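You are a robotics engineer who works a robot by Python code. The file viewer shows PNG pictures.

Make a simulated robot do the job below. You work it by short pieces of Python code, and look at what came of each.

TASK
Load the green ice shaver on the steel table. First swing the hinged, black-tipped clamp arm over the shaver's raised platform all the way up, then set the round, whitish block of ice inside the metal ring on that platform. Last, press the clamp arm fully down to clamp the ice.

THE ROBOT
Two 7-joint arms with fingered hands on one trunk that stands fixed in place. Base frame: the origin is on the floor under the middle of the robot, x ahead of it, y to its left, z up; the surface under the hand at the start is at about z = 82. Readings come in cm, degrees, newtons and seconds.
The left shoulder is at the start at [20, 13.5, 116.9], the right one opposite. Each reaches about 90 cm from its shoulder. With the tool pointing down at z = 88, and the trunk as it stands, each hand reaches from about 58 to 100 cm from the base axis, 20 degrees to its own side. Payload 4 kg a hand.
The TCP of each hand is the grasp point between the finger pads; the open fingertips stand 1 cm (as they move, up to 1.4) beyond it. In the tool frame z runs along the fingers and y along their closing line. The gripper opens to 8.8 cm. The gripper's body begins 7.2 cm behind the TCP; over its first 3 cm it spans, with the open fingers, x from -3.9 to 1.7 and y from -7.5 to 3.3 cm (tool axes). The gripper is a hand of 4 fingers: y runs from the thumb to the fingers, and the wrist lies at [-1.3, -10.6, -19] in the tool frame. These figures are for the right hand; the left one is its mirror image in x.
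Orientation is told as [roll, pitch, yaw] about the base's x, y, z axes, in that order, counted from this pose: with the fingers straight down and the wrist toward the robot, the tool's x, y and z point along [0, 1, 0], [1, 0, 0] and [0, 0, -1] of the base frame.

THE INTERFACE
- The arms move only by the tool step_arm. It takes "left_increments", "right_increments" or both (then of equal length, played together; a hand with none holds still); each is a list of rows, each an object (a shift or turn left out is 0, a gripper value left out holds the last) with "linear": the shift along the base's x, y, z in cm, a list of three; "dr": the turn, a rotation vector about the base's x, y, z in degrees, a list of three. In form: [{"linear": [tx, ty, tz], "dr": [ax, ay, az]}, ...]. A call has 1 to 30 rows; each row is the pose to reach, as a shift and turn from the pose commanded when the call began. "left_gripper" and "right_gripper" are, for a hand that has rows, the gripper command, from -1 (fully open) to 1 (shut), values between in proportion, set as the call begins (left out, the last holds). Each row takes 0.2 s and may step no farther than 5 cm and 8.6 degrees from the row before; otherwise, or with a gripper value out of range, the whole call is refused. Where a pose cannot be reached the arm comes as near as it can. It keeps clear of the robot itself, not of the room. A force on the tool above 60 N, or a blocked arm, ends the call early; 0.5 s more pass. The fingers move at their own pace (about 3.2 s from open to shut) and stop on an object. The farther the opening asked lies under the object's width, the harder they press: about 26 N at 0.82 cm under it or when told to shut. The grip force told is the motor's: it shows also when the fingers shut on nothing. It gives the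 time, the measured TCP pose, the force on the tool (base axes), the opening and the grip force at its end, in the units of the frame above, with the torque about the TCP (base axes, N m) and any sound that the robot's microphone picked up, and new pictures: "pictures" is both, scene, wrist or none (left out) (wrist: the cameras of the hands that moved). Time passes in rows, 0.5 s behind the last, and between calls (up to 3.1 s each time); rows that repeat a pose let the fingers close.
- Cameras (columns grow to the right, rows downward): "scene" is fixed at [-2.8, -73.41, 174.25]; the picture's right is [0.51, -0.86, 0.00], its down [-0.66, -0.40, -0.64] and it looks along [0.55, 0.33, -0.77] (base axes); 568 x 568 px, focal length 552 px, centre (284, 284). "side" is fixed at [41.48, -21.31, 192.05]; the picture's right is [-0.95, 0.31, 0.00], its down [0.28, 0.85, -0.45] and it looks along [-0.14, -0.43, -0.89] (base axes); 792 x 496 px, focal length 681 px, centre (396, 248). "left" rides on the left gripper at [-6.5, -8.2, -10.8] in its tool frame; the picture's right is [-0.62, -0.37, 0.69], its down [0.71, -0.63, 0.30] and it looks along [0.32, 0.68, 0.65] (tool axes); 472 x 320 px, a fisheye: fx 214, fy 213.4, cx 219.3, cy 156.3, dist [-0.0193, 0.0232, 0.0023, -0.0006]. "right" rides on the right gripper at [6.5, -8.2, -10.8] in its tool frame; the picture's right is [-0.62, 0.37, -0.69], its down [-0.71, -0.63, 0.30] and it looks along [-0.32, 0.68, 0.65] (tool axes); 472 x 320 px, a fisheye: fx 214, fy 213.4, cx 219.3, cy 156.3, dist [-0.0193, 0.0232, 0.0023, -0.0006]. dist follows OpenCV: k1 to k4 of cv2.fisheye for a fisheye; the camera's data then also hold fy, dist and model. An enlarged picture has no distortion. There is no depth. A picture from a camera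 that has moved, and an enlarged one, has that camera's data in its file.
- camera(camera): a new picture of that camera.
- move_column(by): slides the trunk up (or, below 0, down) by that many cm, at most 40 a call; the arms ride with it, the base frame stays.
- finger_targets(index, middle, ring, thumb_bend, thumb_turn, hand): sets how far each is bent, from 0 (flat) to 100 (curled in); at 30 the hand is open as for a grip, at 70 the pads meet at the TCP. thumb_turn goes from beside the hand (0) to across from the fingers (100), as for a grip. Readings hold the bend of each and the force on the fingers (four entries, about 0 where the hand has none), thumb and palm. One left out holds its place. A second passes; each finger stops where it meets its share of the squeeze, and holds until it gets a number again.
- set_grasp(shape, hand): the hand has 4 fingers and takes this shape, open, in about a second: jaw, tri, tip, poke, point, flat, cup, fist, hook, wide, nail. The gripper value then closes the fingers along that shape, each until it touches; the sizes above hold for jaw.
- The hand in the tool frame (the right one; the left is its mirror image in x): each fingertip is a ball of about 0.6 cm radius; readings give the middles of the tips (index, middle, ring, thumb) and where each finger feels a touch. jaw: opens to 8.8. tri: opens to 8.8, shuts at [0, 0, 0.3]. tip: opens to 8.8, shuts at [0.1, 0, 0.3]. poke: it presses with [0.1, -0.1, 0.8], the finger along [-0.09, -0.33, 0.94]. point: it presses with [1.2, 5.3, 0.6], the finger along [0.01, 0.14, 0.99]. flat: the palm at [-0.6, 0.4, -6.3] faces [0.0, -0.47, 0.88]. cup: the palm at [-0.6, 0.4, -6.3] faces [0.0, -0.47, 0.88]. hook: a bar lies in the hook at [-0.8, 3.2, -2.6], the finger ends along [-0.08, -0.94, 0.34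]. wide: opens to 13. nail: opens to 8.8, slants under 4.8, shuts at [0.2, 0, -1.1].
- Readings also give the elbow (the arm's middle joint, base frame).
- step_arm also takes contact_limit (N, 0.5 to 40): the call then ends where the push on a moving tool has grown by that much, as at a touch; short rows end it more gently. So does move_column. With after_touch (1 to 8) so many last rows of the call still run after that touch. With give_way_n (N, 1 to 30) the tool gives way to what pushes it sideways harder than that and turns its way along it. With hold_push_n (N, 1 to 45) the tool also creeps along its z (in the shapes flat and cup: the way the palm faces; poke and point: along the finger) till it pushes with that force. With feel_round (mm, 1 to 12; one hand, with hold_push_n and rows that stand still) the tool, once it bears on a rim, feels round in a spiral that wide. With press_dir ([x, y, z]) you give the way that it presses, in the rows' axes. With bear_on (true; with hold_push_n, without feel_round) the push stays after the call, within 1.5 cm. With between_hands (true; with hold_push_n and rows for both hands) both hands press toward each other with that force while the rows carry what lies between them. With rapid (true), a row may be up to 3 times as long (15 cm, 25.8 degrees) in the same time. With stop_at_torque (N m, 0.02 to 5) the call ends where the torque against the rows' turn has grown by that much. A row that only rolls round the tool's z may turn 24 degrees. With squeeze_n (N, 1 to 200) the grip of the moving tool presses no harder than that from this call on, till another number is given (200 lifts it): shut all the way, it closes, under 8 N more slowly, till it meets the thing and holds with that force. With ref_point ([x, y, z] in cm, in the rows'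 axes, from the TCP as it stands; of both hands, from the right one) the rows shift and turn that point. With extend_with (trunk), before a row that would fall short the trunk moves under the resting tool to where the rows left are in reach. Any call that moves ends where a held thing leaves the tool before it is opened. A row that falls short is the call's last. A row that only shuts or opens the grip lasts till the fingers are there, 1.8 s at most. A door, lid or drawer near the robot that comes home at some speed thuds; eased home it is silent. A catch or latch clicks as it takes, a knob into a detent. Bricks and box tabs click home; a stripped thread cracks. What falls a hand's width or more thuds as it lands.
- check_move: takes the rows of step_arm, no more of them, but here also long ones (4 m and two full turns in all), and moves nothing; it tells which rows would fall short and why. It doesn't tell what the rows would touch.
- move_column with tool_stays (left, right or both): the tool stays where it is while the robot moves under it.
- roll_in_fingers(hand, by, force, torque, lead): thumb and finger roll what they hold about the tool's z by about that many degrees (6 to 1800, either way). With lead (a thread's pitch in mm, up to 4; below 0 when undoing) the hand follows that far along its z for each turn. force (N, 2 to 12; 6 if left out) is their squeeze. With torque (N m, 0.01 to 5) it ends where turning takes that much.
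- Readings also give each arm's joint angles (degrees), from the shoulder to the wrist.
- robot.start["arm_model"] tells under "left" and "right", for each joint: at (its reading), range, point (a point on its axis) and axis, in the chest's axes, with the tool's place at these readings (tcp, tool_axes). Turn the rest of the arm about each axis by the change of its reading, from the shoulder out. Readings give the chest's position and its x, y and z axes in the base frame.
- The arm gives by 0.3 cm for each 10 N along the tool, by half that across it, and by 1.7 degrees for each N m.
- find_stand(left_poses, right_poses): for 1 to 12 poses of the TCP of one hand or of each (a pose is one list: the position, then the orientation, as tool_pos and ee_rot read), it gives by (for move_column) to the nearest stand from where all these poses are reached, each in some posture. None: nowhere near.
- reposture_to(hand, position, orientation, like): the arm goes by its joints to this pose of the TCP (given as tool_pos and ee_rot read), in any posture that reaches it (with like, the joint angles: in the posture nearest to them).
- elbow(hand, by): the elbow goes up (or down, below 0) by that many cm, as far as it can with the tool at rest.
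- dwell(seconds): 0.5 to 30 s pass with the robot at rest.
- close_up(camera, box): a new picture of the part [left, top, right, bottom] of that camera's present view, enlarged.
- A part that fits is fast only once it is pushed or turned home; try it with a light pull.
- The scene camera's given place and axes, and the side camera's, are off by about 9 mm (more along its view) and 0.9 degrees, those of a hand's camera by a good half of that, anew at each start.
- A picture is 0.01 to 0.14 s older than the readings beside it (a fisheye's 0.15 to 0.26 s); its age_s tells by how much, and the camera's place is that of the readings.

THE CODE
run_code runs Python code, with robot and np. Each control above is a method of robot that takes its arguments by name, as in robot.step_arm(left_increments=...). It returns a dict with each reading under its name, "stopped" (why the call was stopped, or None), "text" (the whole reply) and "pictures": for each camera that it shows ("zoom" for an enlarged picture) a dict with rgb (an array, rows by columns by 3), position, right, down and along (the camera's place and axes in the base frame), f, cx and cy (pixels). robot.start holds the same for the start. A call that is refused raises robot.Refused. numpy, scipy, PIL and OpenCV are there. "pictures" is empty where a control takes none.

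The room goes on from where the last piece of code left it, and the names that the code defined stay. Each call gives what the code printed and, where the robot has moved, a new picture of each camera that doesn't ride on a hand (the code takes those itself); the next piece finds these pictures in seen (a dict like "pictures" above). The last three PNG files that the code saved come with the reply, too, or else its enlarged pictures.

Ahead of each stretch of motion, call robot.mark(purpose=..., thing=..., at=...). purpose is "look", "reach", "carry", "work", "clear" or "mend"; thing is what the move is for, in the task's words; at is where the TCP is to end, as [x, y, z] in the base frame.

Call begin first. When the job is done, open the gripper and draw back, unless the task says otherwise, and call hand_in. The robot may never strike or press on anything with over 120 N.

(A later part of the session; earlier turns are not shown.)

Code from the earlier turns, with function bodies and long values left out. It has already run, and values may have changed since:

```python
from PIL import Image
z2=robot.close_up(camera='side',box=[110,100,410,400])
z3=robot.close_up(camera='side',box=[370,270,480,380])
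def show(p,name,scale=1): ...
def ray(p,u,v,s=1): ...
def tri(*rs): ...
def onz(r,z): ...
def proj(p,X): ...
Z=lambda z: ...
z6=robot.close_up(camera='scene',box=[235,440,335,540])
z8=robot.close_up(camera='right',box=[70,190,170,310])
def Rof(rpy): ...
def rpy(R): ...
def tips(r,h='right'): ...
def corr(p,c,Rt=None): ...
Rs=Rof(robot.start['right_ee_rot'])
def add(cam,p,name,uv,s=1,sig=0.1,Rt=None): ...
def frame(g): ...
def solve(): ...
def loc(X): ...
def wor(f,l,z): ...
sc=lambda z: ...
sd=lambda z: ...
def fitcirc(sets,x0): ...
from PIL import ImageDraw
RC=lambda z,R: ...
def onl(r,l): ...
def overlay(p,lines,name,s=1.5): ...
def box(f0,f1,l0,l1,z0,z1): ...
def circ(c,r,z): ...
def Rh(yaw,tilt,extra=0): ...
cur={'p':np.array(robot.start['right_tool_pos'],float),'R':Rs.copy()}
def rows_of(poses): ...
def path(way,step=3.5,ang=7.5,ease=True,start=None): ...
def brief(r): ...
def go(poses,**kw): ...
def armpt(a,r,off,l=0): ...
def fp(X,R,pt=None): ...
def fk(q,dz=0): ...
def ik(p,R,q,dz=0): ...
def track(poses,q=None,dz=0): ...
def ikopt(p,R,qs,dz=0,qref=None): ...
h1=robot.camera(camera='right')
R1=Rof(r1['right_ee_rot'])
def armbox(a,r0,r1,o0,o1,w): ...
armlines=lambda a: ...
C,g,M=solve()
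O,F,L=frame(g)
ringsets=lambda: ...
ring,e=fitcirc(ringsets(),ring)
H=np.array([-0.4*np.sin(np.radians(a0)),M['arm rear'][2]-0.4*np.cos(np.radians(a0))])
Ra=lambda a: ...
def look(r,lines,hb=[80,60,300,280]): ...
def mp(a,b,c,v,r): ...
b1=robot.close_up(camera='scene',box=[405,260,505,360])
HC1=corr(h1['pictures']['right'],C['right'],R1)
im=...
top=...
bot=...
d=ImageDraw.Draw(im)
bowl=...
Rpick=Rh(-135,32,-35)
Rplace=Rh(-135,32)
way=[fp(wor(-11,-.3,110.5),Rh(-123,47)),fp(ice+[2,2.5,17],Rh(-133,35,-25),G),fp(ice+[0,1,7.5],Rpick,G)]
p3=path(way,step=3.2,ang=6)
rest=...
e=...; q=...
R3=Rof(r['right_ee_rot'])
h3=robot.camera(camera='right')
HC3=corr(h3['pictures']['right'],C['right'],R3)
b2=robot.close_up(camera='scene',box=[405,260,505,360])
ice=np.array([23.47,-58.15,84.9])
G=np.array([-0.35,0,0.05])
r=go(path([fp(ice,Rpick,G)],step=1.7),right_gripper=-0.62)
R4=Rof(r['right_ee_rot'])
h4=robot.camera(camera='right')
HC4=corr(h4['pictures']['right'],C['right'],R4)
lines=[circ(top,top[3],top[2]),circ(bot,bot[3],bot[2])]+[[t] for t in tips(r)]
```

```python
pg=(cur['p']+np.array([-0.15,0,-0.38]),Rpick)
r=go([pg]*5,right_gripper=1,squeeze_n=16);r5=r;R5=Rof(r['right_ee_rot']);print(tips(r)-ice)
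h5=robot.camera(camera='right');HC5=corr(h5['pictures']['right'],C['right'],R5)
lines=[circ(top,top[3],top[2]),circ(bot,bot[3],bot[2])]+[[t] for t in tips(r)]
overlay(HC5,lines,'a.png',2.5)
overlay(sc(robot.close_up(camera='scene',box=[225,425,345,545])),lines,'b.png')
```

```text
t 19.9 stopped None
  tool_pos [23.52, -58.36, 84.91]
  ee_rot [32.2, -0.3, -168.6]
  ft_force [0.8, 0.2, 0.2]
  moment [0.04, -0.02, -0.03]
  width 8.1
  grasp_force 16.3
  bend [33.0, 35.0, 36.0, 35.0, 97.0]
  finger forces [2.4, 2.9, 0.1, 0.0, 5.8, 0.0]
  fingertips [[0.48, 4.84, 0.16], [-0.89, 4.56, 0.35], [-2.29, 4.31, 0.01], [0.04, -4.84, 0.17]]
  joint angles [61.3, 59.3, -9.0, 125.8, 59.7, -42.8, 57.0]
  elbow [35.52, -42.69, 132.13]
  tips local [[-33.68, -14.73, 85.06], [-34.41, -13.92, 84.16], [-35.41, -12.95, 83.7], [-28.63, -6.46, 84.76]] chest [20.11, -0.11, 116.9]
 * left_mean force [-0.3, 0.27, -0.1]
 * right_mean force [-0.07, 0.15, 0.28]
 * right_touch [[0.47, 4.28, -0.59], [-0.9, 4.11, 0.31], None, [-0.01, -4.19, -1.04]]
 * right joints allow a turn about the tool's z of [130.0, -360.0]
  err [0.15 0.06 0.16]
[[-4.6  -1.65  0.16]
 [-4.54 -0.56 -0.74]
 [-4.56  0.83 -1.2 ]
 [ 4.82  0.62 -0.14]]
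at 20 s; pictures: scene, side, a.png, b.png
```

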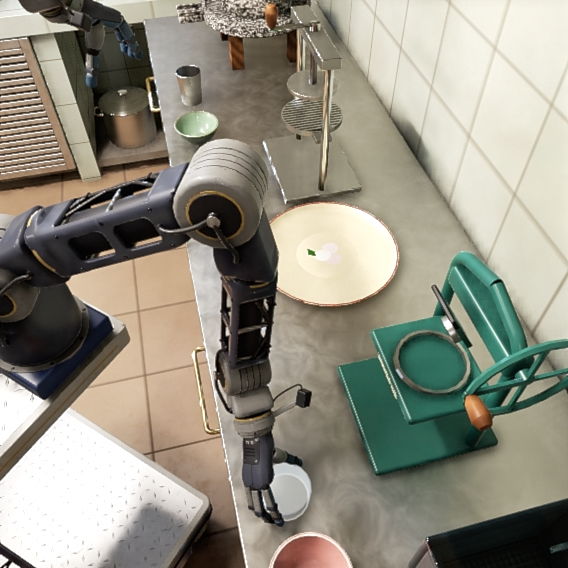

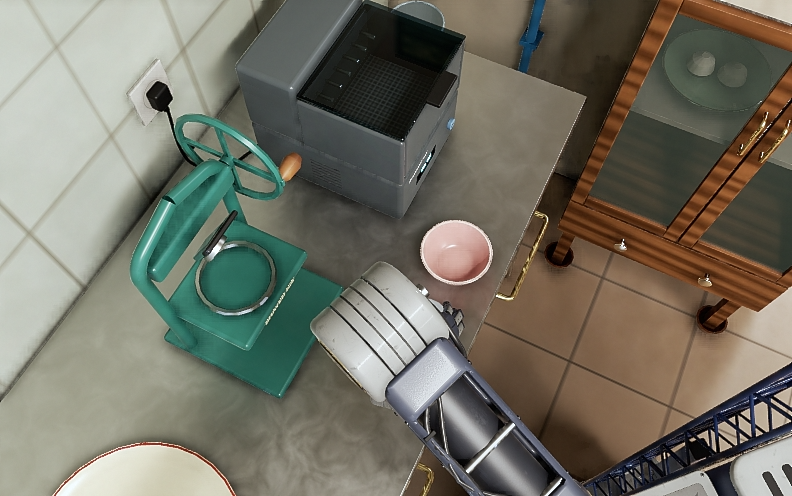

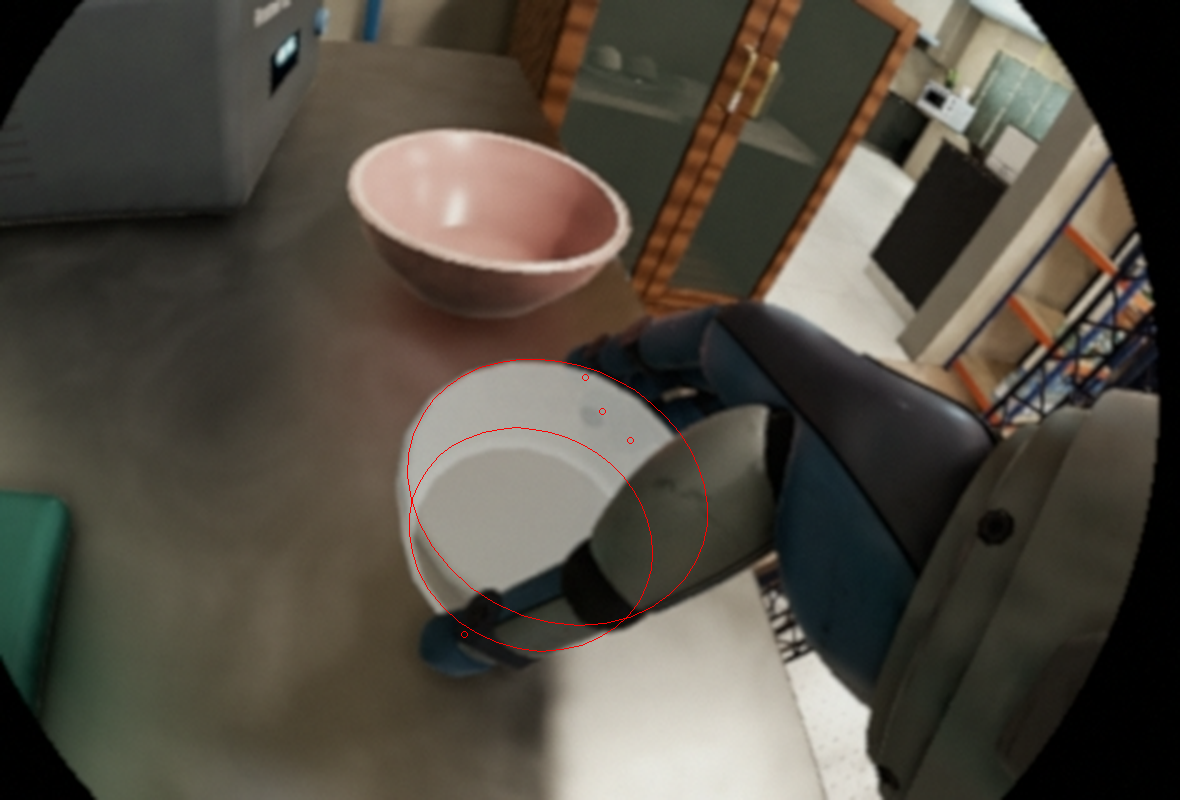

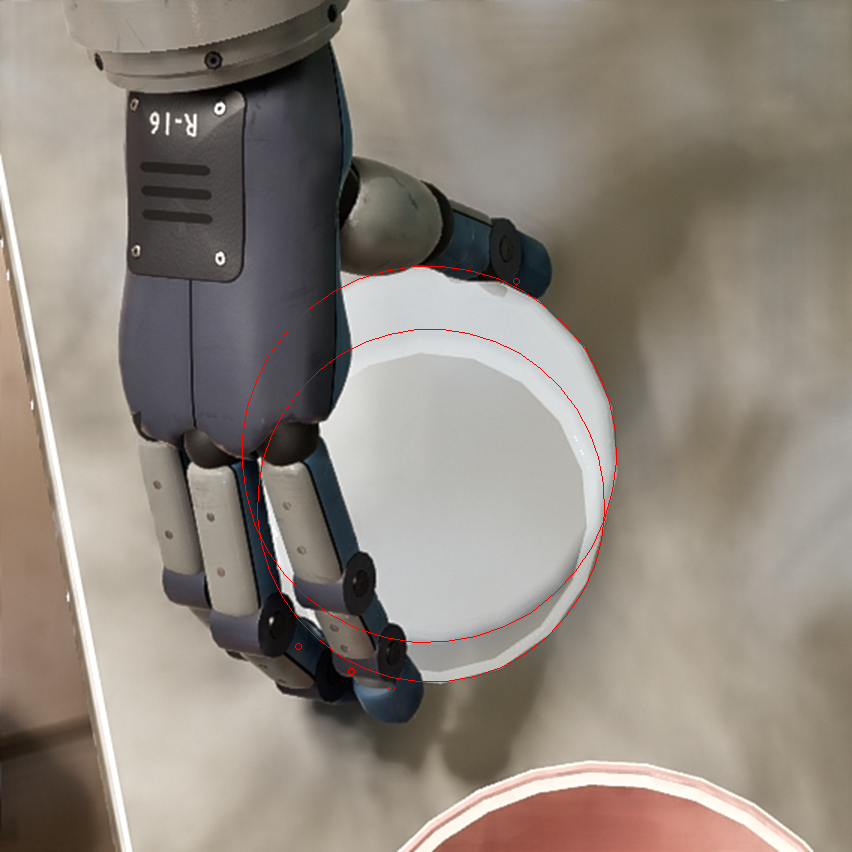

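```python
p5=np.array(r5['right_tool_pos'])
iceT_top=R5.T@(np.array([23.5,-58.15,86.15])-p5);iceT_bot=R5.T@(np.array([23.5,-58.15,82.4])-p5);print(iceT_top,iceT_bot)
def icelines(r):
    R=Rof(r['right_ee_rot']);p=np.array(r['right_tool_pos'])
    return [(np.array(c)-p5)@R5@R.T+p for c in (circ(top,top[3],top[2]),circ(bot,bot[3],bot[2]))]
place=fp(wor(-4.4,0,97.1),Rplace,iceT_bot)
robot.mark(purpose='carry',thing='block of ice',at=[float(a) for a in place[0]])
r=go([(cur['p']+[0,0,d],Rpick) for d in (0.2,0.7,1.5,2.6,3.6,4.2)]);r6=r;R6=Rof(r['right_ee_rot'])
h6=robot.camera(camera='right');HC6=corr(h6['pictures']['right'],C['right'],R6)
lines=icelines(r)+[[t] for t in tips(r)]
overlay(HC6,lines,'a.png',2.5)
overlay(sc(robot.close_up(camera='scene',box=[225,415,345,535])),lines,'b.png')
```

```text
[ 0.48 -0.02 -1.16] [-1.51 -0.04  2.01]
t 21.6 stopped None
  tool_pos [23.49, -58.65, 89.05]
  ee_rot [32.3, -0.4, -168.8]
  ft_force [0.0, -0.2, -2.8]
  moment [-0.02, 0.02, 0.0]
  width 7.92
  grasp_force 16.2
  bend [32.0, 35.0, 38.0, 34.0, 98.0]
  finger forces [10.0, 8.8, 1.1, 0.0, 19.2, 0.1]
  fingertips [[0.57, 4.73, 0.31], [-0.96, 4.39, 0.42], [-2.38, 4.21, 0.03], [0.04, -4.84, 0.17]]
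  joint angles [59.9, 52.1, -11.0, 128.9, 62.6, -40.0, 52.1]
  elbow [34.82, -40.4, 136.39]
  tips local [[-33.32, -14.94, 89.13], [-34.16, -13.98, 88.21], [-35.23, -13.05, 87.78], [-28.44, -6.7, 88.89]] chest [20.11, -0.12, 116.9]
 * right_touch [[0.52, 4.3, -0.35], [-0.84, 4.11, 0.29], [-2.14, 3.73, 0.09], [-0.05, -4.25, -0.82]]
 * right joints allow a turn about the tool's z of [130.0, -360.0]
  err [ 0.12 -0.23  0.1 ]
at 22 s; pictures: scene, side, a.png, b.png
```

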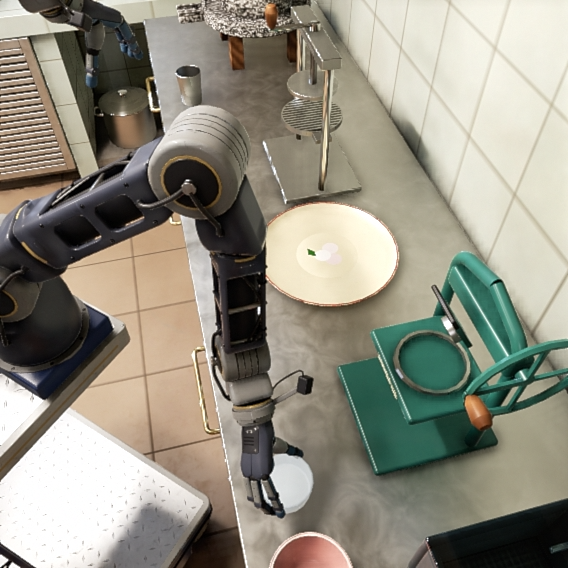

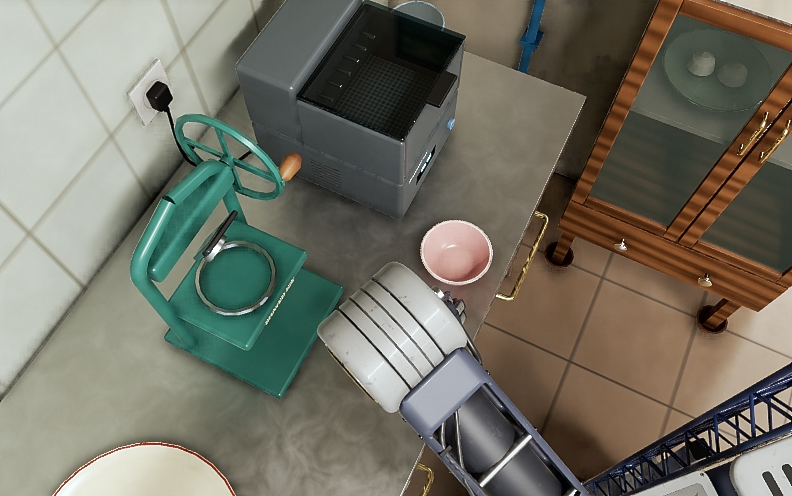

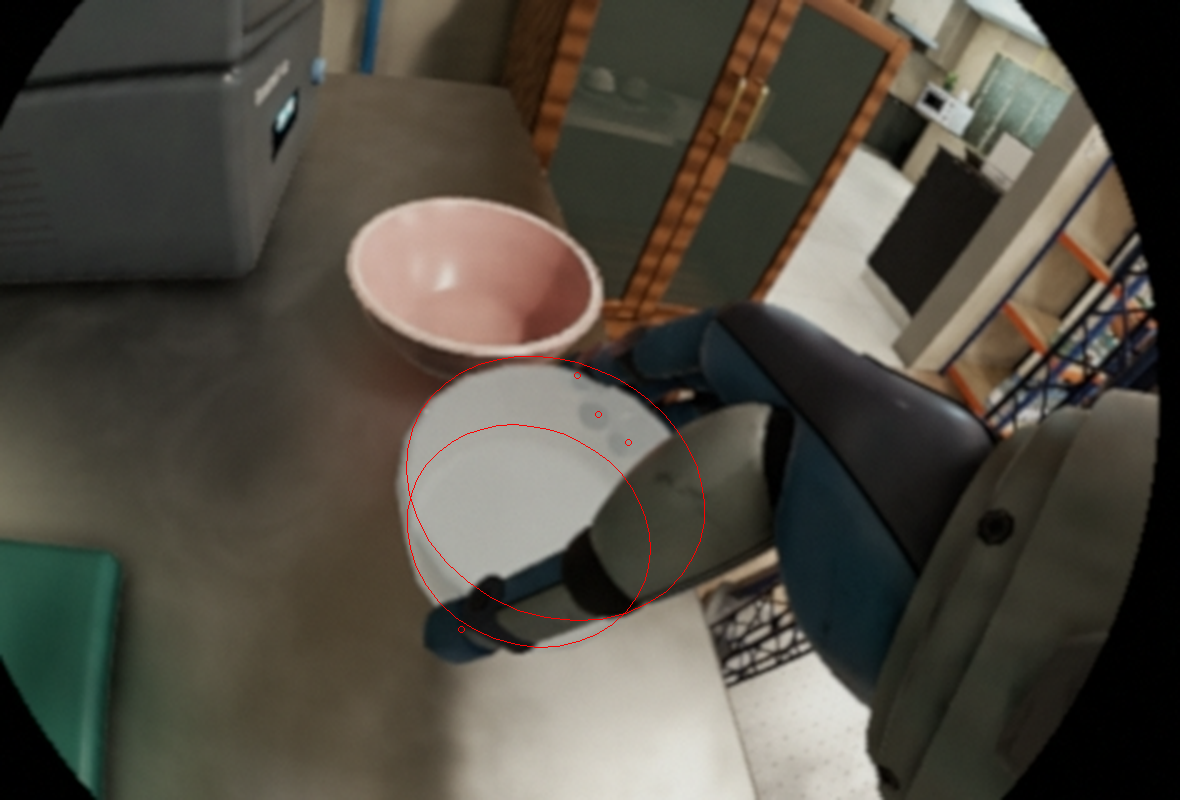

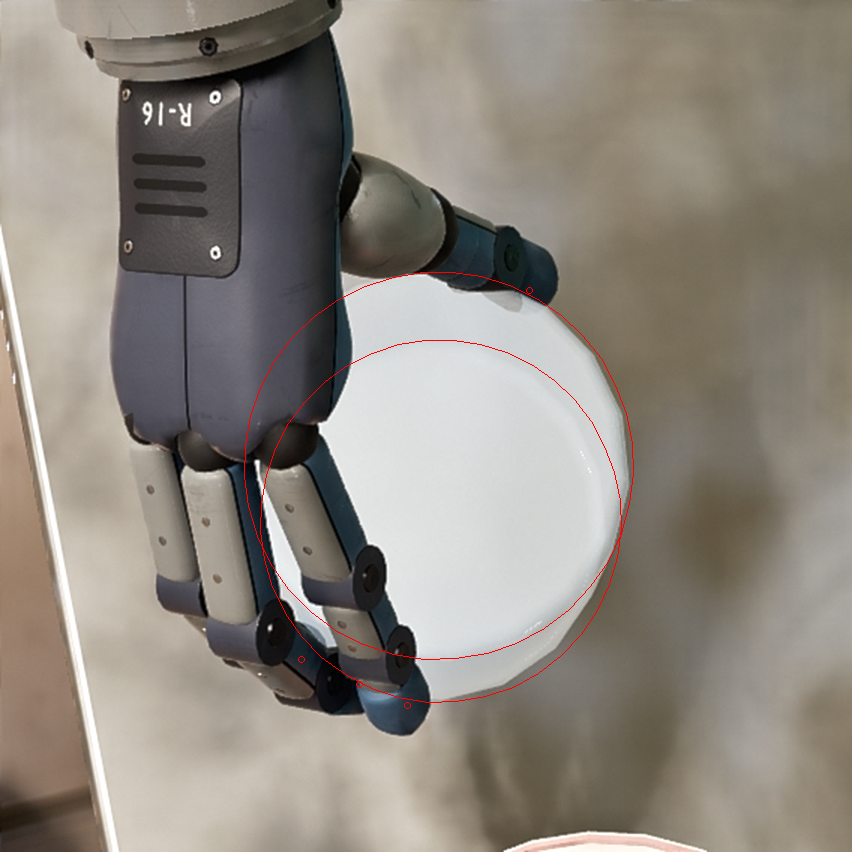

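```python
Rplace=Rh(-135,32,4)
way=[fp(wor(-29,-8,95.5),Rh(-135,32,-25),iceT_bot),fp(wor(-20,-2,99.8),Rh(-135,32,-3),iceT_bot),fp(wor(-8.5,0,99.2),Rplace,iceT_bot)]
p7=path(way,step=2.6,ang=5);print(len(p7))
print([loc(p+R@iceT_bot).round(1).tolist() for p,R in p7])
t=robot.check_move(right_increments=rows_of(p7))['text'];print(t)
assert 'every row' in t
r=go(p7);r7=r
print('ice bottom',loc(np.array(r['right_tool_pos'])+Rof(r['right_ee_rot'])@iceT_bot))
v7=look(r,icelines(r)+[circ(ring,ring[3],ring[2])],hb=[60,60,320,320])
```

```text
14
[[-31.4, -10.2, 88.2], [-30.9, -9.7, 91.0], [-30.1, -9.0, 93.4], [-29.2, -8.1, 95.3], [-27.9, -7.1, 96.7], [-26.0, -5.7, 97.9], [-23.8, -4.2, 99.0], [-21.5, -2.8, 99.7], [-19.3, -1.7, 99.8], [-17.0, -0.9, 99.8], [-14.5, -0.4, 99.7], [-11.8, -0.1, 99.6], [-9.6, -0.0, 99.3], [-8.5, -0.0, 99.2]]
every row is in reach
right fingertips at the last pose, as now bent (base frame): [[44.8, -71.4, 102.0], [44.1, -70.4, 101.1], [43.2, -69.3, 100.7], [50.6, -63.8, 101.7]]
t 24.8 stopped None
  tool_pos [47.34, -67.4, 101.97]
  ee_rot [32.2, -0.4, -129.9]
  ft_force [0.3, -0.4, -2.1]
  moment [-0.02, -0.01, 0.02]
  width 7.92
  grasp_force 16.1
  bend [32.0, 35.0, 38.0, 34.0, 98.0]
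  finger forces [9.9, 8.4, 1.4, 0.0, 19.0, 0.1]
  fingertips [[0.57, 4.73, 0.31], [-0.96, 4.39, 0.42], [-2.32, 4.19, -0.07], [0.04, -4.84, 0.17]]
  joint angles [45.8, 40.5, -13.9, 108.0, 74.2, -21.4, 7.1]
  elbow [37.41, -33.22, 142.17]
  tips local [[-7.11, -4.62, 102.04], [-8.38, -4.4, 101.13], [-9.8, -4.33, 100.82], [-8.49, 4.87, 101.81]] chest [20.16, -0.08, 116.95]
 * right_touch [[0.55, 4.2, -0.44], [-0.8, 4.1, 0.33], [-2.2, 3.74, 0.1], [0.01, -4.17, -0.83]]
 * right joints allow a turn about the tool's z of [0.0, -360.0]
  err [ 0.11 -0.03  0.26]
ice bottom [-8.39  0.03 99.46]
at 25 s; pictures: scene, side, a.png, b.png, c.png
```

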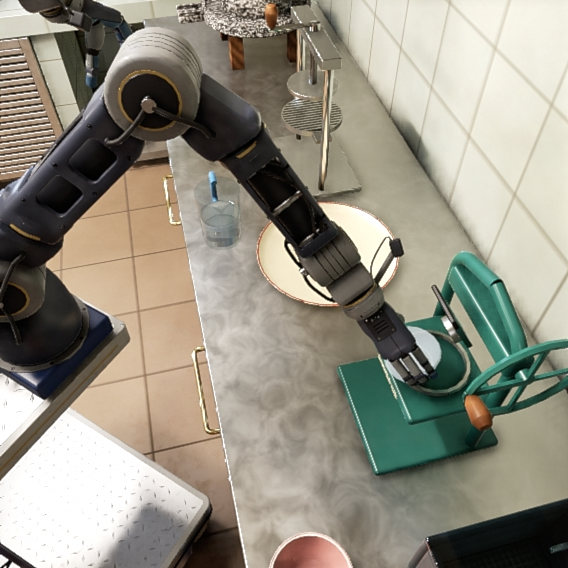

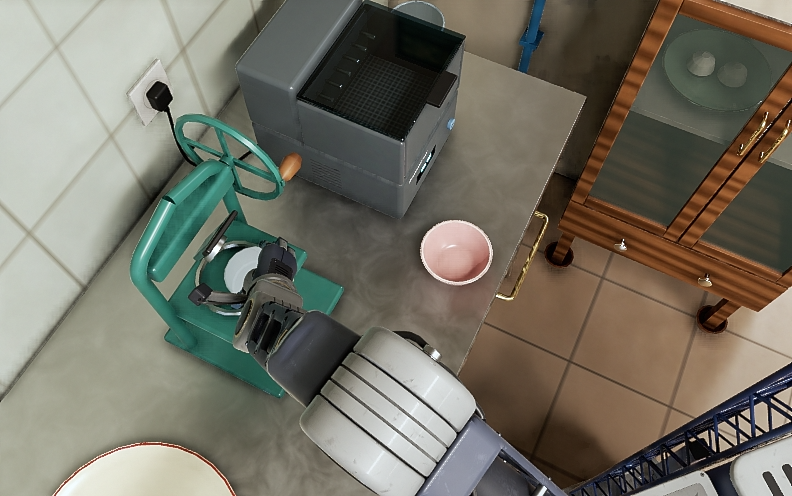

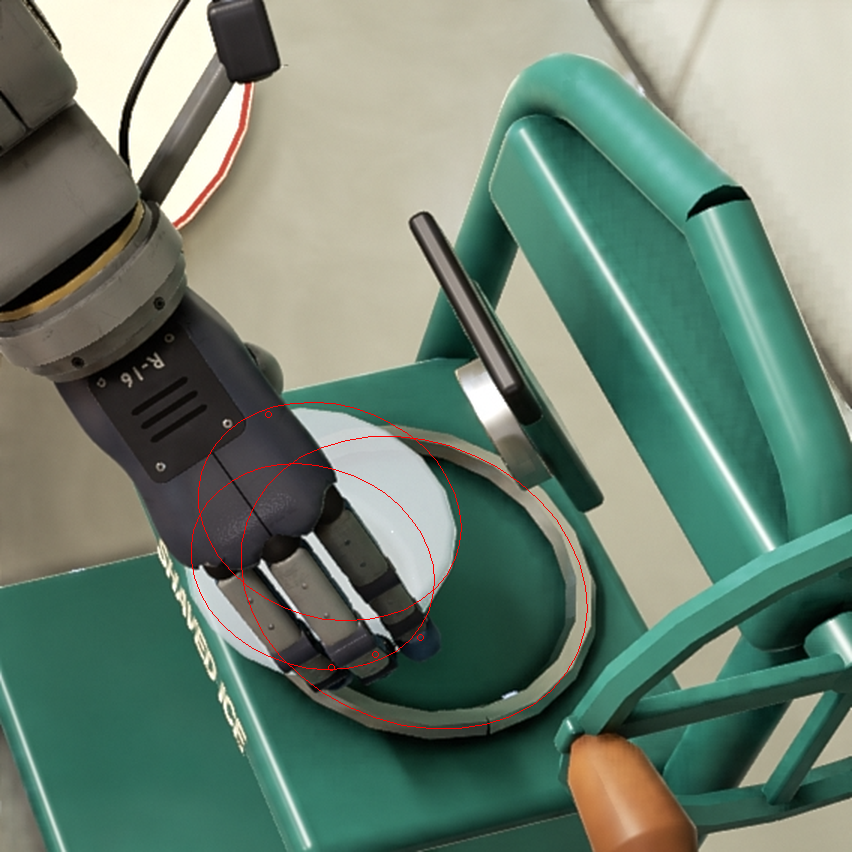

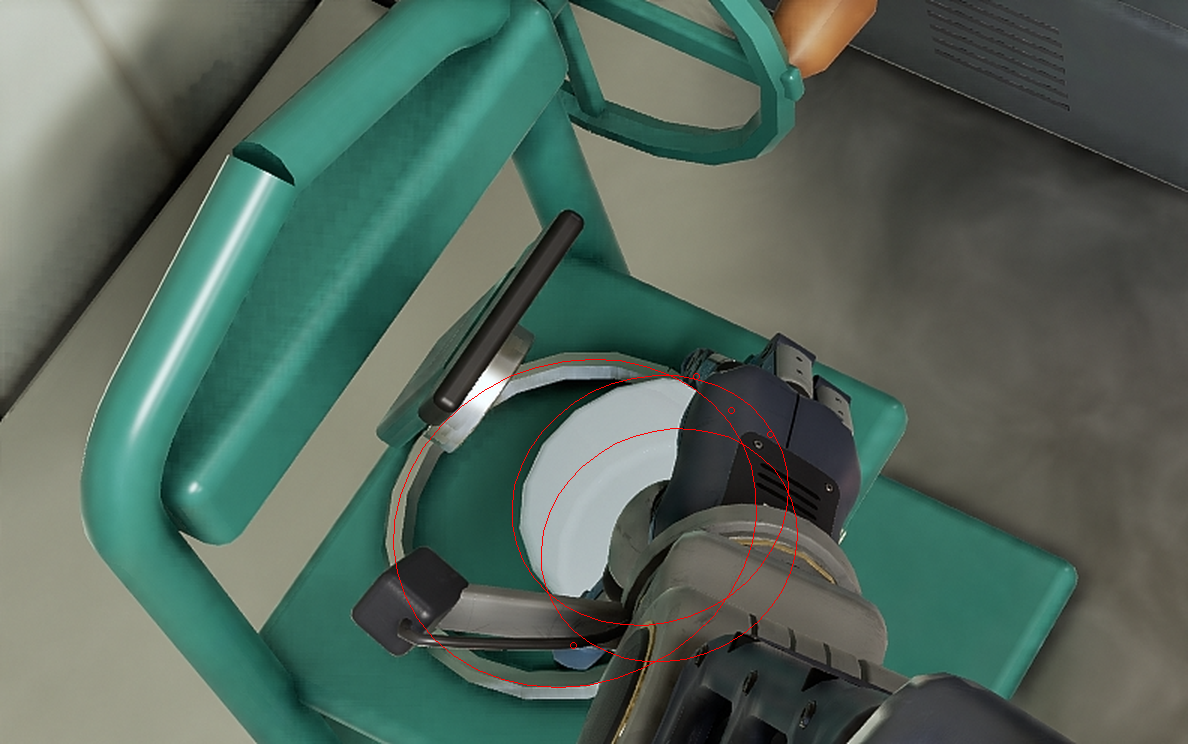

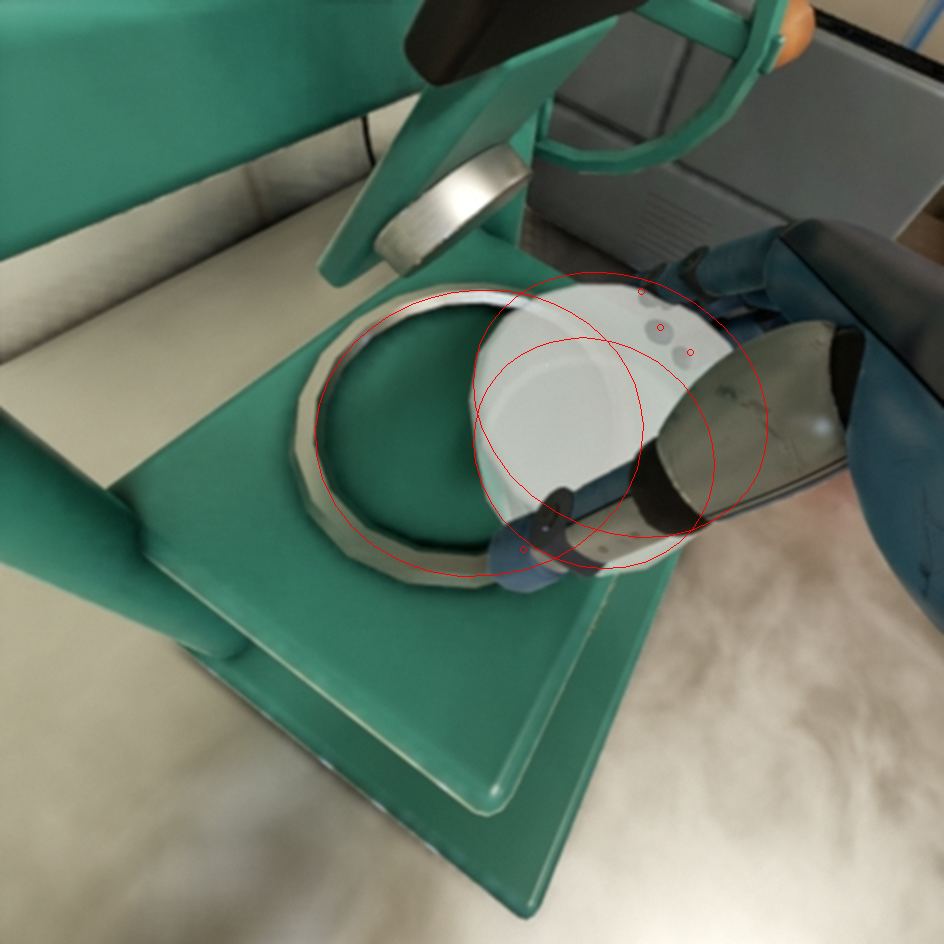

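```python
pts=[(-7.9,99.1),(-7.2,99.0),(-6.5,98.85),(-5.8,98.7),(-5.2,98.5),(-4.7,98.25),(-4.4,97.9),(-4.35,97.6)]+[(-4.35,z) for z in np.arange(97.35,96.1,-0.15)]
p8=[fp(wor(f,0,z),Rplace,iceT_bot) for f,z in pts]
t=robot.check_move(right_increments=rows_of(p8))['text'];print(t)
assert 'every row' in t
r=go(p8,contact_limit=4);r8=r
print('ice bottom',loc(np.array(r['right_tool_pos'])+Rof(r['right_ee_rot'])@iceT_bot))
v8=look(r,[circ(ring,4.2,100.9)],hb=[60,60,320,320])
```

```text
every row is in reach
right fingertips at the last pose, as now bent (base frame): [[47.7, -74.4, 98.9], [47.1, -73.3, 98.1], [46.2, -72.3, 97.7], [53.5, -66.7, 98.7]]
t 28.3 stopped stopped in row 13 (right hand): the force on the tool changed by as much as was asked; the commanded pose now lies on the row's line, as far along as the tool got
  tool_pos [50.38, -70.44, 99.88]
  ee_rot [32.3, -0.5, -129.9]
  ft_force [-0.1, 1.2, -1.2]
  moment [-0.04, -0.07, 0.0]
  width 7.92
  grasp_force 16.2
  bend [32.0, 35.0, 38.0, 34.0, 98.0]
  finger forces [10.3, 8.4, 1.1, 0.0, 18.7, 0.1]
  fingertips [[0.39, 4.83, 0.31], [-0.96, 4.39, 0.42], [-2.36, 4.22, 0.15], [0.04, -4.84, 0.17]]
  joint angles [45.3, 47.5, -14.3, 97.9, 84.5, -20.2, -1.9]
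  elbow [39.76, -34.92, 138.91]
  tips local [[-2.96, -4.73, 99.87], [-4.07, -4.4, 99.05], [-5.41, -4.35, 98.53], [-4.19, 4.87, 99.72]] chest [20.17, -0.08, 116.94]
 * right_touch [[0.38, 4.12, -0.49], [-0.89, 4.0, 0.33], [-2.11, 3.8, 0.08], [-0.04, -4.17, -0.87]]
 * right joints allow a turn about the tool's z of [0.0, 0.0]
 * stopped in row 13 (right hand) the force on the tool changed by as much as was asked; the commanded pose now lies on the row's line, as far along as the tool got
  err [ 0.21 -0.14  1.22]
ice bottom [-4.09  0.03 97.37]
at 28 s; pictures: scene, side, a.png, b.png, c.png
```

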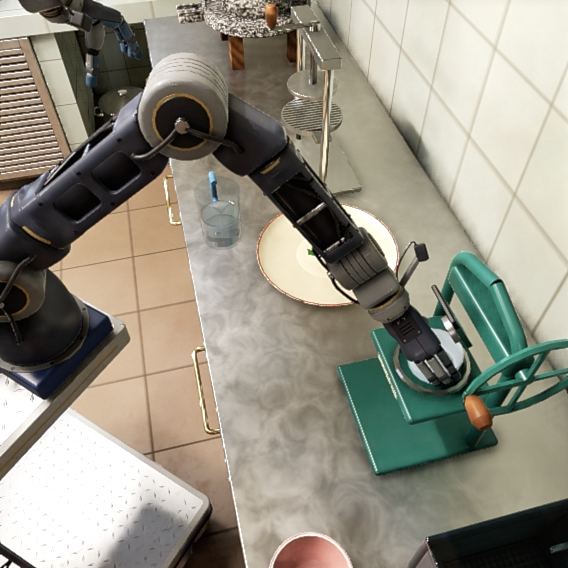

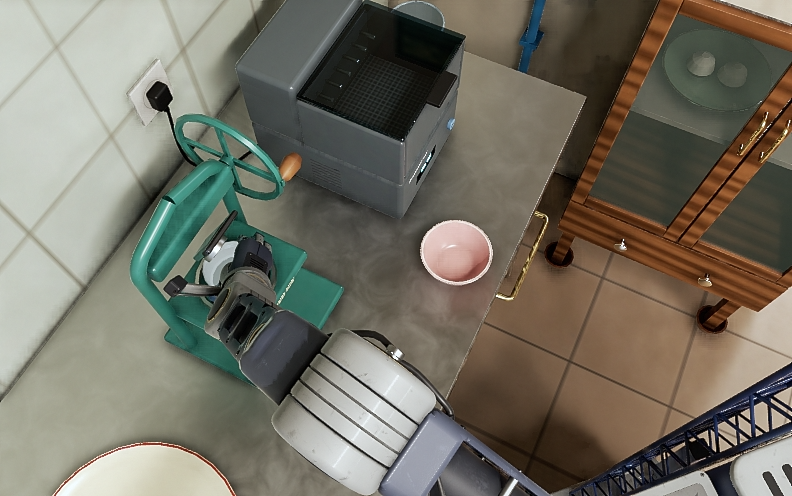

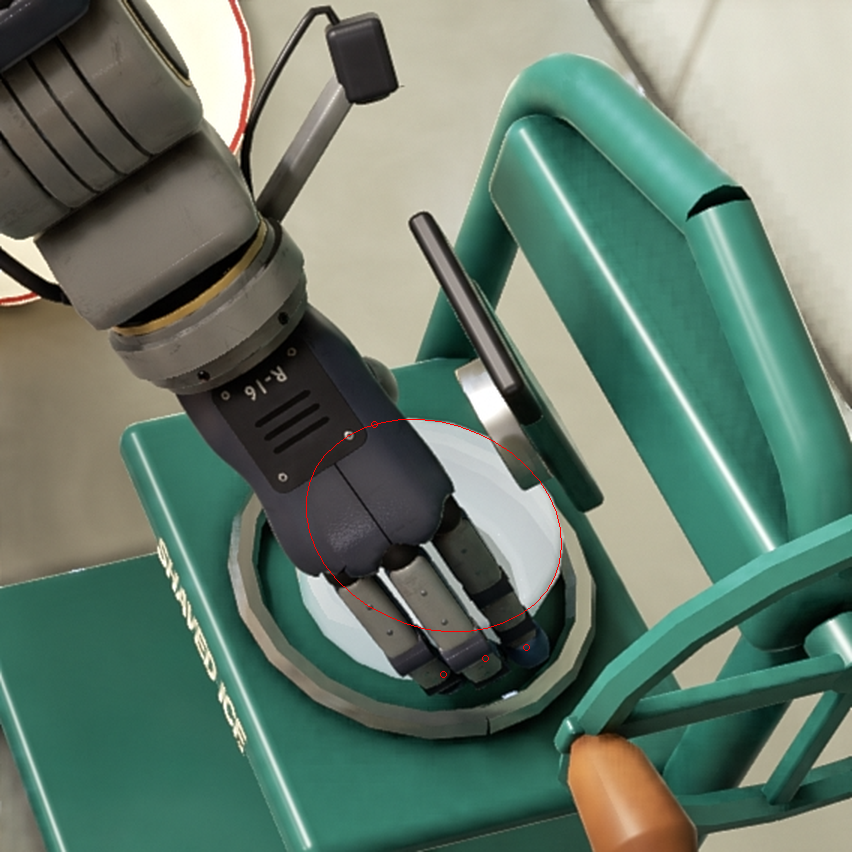

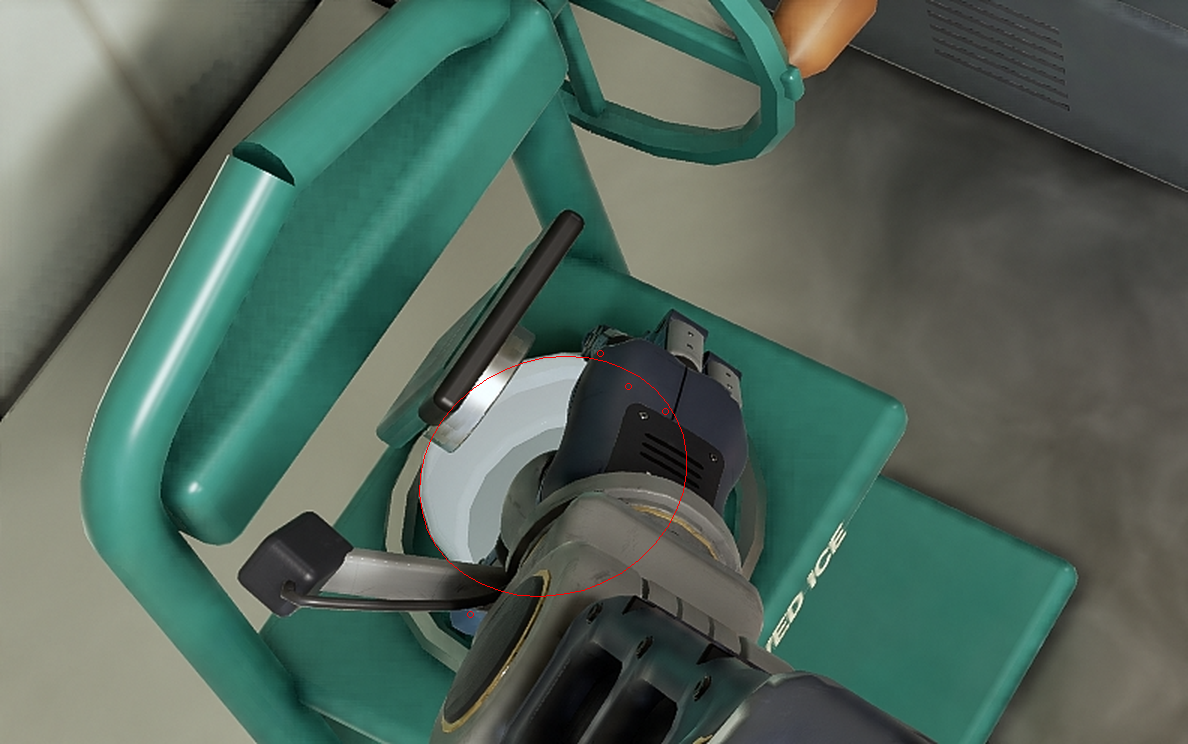

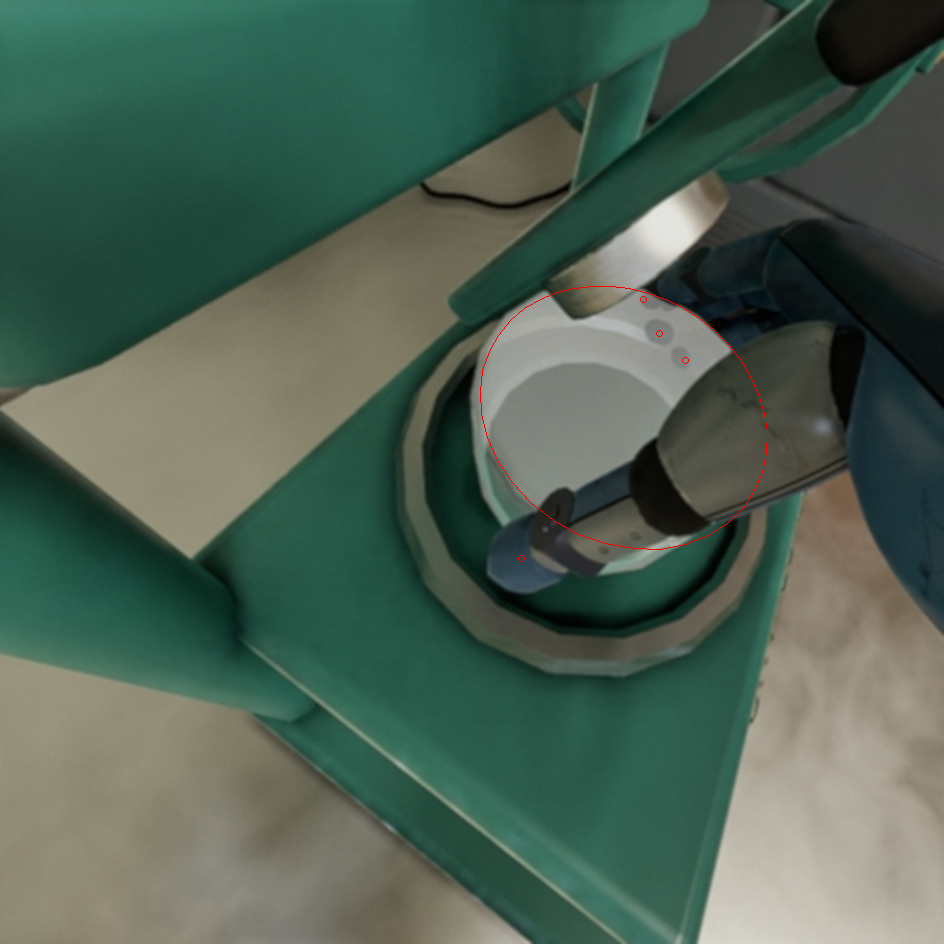

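```python
MID=np.array([-0.9,5.3,0.05])
handpts=np.array([[0.5,5.3,0],[-0.9,5.3,0],[-2.3,5.3,-.2],[0,-5.3,0],[1,5.2,-3.5],[1.2,3,-7],[1.2,0,-8],[1,-3,-10],[0.5,-4.5,-4],[-3,3,-7],[6.5,-8.2,-10.8]])
def clear_arm(p,R,a=60.5):
    X=loc(p+handpts@R.T);a=np.radians(a);df=X[:,0]-H[0];dz=X[:,2]-H[1]
    rr=-df*np.cos(a)+dz*np.sin(a);off=df*np.sin(a)+dz*np.cos(a)
    def db(r0,r1,o0,o1,w):return np.linalg.norm(np.stack([rr-np.clip(rr,r0,r1),off-np.clip(off,o0,o1),X[:,1]-np.clip(X[:,1],-w,w)]),axis=0)
    d=np.minimum(np.minimum(db(0,10,-.4,.4,2),db(9.7,12.3,-.4,.3,3.6)),db(2,6.5,-1.4,0,2.2));return round(d.min(),1),int(d.argmin())
def closing(yaw,tl):
    Rc=Rh(yaw,tl)
    way=[(cur['p']-Rplace[:,2]*3.2-F*0.4,Rplace),(wor(-12.5,0.5,107.5),Rh(-117,30)),fp(wor(-10.5,-1.5,115.3),Rh((yaw*2-117)/3,tl+5),MID),fp(wor(-6.3,0,116),Rh(yaw-4,tl),MID),fp(armpt(60.5,12.6,1.9),Rc,MID),fp(armpt(60.5,11.0,1.6),Rc,MID)]
    return path(way,step=2.4,ang=7),[fp(armpt(a,10.8,1.0),Rc,MID) for a in (50,35,20,0,-5)]
for yaw,tl in [(-45,10),(-45,20),(-55,15),(-65,15)]:
    a,b=closing(yaw,tl);print(yaw,tl,len(a),robot.check_move(right_increments=rows_of(a+b))['text'].split('\n')[0])
    q=np.array(r['right_joint angles'])
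    for i,(p,R) in enumerate(a+b):
        q,e=ik(p,R,q)
        if i%4==0 or i==len(a+b)-1:print('   ',q.round(),round(e,3))
print([clear_arm(p,R) for p,R in closing(-45,15)[0]])
```

```text
-45 10 18 every row is in reach
    [ 45.  46. -14.  99.  87. -20.  -4.] 0.0
    [ 44.  30. -16. 118.  59. -24.   9.] 0.0
    [ 52.  21. -11. 122.  31. -17.   4.] 0.0
    [ 79.  17.  14. 119.  -5.  -6.   6.] 0.0
    [102.  33.  44. 103. -24.   8.  -4.] 0.0
    [103.  33.  39. 117. -26.  -6.  -5.] 0.0
    [ 99.  36.  32. 120. -25. -14.  -8.] 0.001
-45 20 18 every row is in reach
    [ 45.  46. -14.  99.  87. -20.  -4.] 0.0
    [ 44.  31. -16. 118.  59. -24.   9.] 0.0
    [ 55.  22.  -8. 125.  24. -26.  13.] 0.0
    [ 72.  18.   4. 125. -17. -24.  20.] 0.0
    [ 88.  28.  22. 110. -56. -16.  34.] 0.0
    [ 83.  30.  11. 123. -43. -31.  17.] 0.0
    [ 81.  36.   7. 125. -38. -38.  10.] 0.001
-55 15 17 every row is in reach
    [ 45.  46. -14.  99.  87. -20.  -4.] 0.0
    [ 44.  31. -16. 118.  60. -24.   9.] 0.0
    [ 50.  21. -12. 123.  33. -20.   5.] 0.0
    [ 71.  18.   6. 119.  -3. -11.  10.] 0.0
    [ 85.  28.  23. 109. -21.  -6.   9.] 0.001
    [ 83.  32.  15. 125. -19. -27.   3.] 0.0
    [ 83.  34.  15. 125. -18. -28.   2.] 0.001
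-65 15 15 every row is in reach
    [ 45.  46. -14.  99.  87. -20.  -4.] 0.0
    [ 44.  30. -16. 118.  58. -24.   9.] 0.0
    [ 48.  20. -14. 122.  37. -17.  -1.] 0.0
    [ 65.  22.   3. 111.  10.  -4.  -3.] 0.0
    [ 76.  25.  14. 120.   3. -15.  -3.] 0.0
    [ 78.  33.  14. 126.   1. -29.  -4.] 0.0
[(np.float64(2.8), 5), (np.float64(3.8), 5), (np.float64(4.5), 5), (np.float64(5.3), 4), (np.float64(5.7), 4), (np.float64(5.5), 4), (np.float64(4.9), 0), (np.float64(4.4), 0), (np.float64(4.0), 0), (np.float64(3.9), 0), (np.float64(4.0), 0), (np.float64(4.1), 0), (np.float64(4.0), 0), (np.float64(3.4), 0), (np.float64(2.7), 0), (np.float64(2.1), 1), (np.float64(1.6), 0), (np.float64(1.3), 0)]
at 28 s; pictures: scene, side
```

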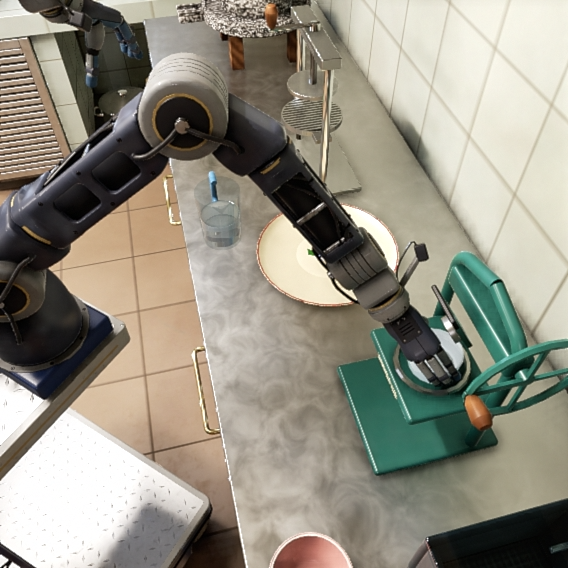

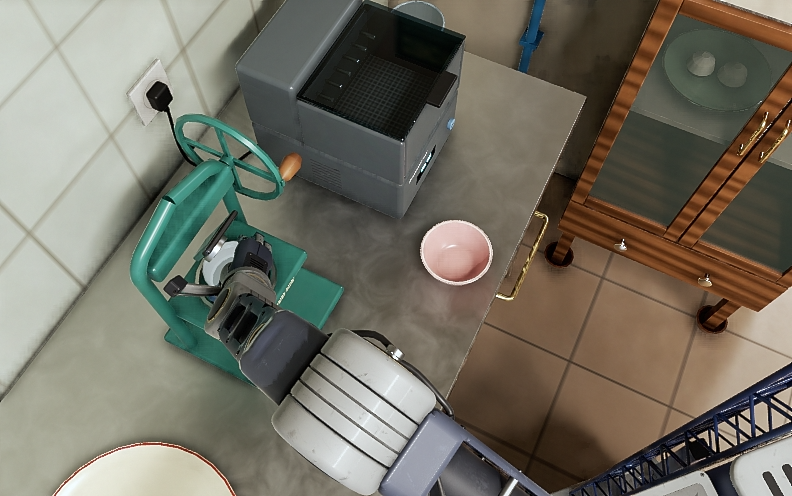

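```python
out=(cur['p']-Rplace[:,2]*4.2-F*0.8,Rplace)
robot.mark(purpose='clear',thing='block of ice',at=[float(a) for a in out[0]])
r=go([(cur['p'].copy(),Rplace)],right_gripper=-0.47)
assert r['right_width']>8.9 and max(r['right_finger forces'])<1.5
r=go(path([out],step=1.5));r9=r
v9=look(r,[circ(ring,4.2,100.9)],hb=[60,60,320,320])
```

```text
t 28.9 stopped None
  tool_pos [50.41, -70.43, 99.92]
  ee_rot [32.0, -0.1, -131.0]
  ft_force [-1.1, -0.9, 0.5]
  moment [-0.06, 0.06, 0.01]
  width 8.67
  grasp_force 0.0
  bend [30.0, 34.0, 36.0, 34.0, 98.0]
  finger forces [2.0, 0.0, 0.1, 0.0, 0.6, 0.0]
  fingertips [[0.52, 4.84, 0.16], [-0.84, 4.61, 0.44], [-2.35, 4.38, 0.09], [-0.04, -5.05, 0.13]]
  joint angles [45.5, 47.5, -13.9, 97.2, 88.8, -20.7, -5.4]
  elbow [39.71, -35.08, 138.62]
  tips local [[-3.0, -4.73, 100.07], [-4.02, -4.57, 99.11], [-5.5, -4.44, 98.61], [-4.19, 5.1, 99.78]] chest [20.16, -0.08, 116.96]
 * right_touch [[0.4, 4.08, -0.51], None, None, [-0.09, -4.34, -0.82]]
 * right joints allow a turn about the tool's z of [280.0, 0.0]
  err [0.03 0.01 0.04]
Traceback (most recent call last):
  File "code25", line 5, in <module>
    assert r['right_width']>8.9 and max(r['right_finger forces'])<1.5
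           ^^^^^^^^^^^^^^^^^^^^^^^^^^^^^^^^^^^^^^^^^^^^^^^^^^^^^^^^^^
AssertionError
at 29 s; pictures: scene, side
```

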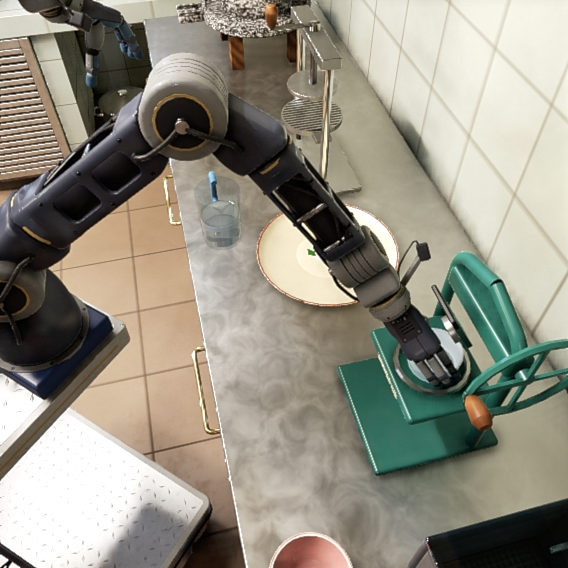

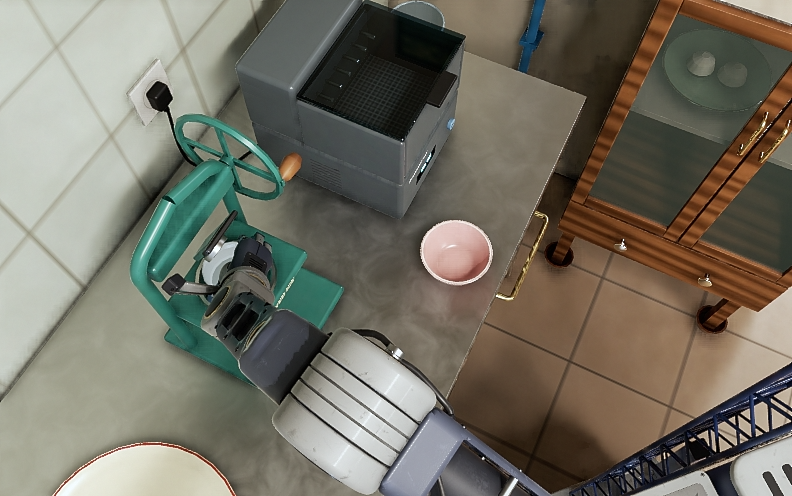

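```python
h=robot.camera(camera='right');print(h['text'][-1200:]);show(h['pictures']['right'],'a.png',2)
```

```text
taken
at 29 s; pictures: a.png
```

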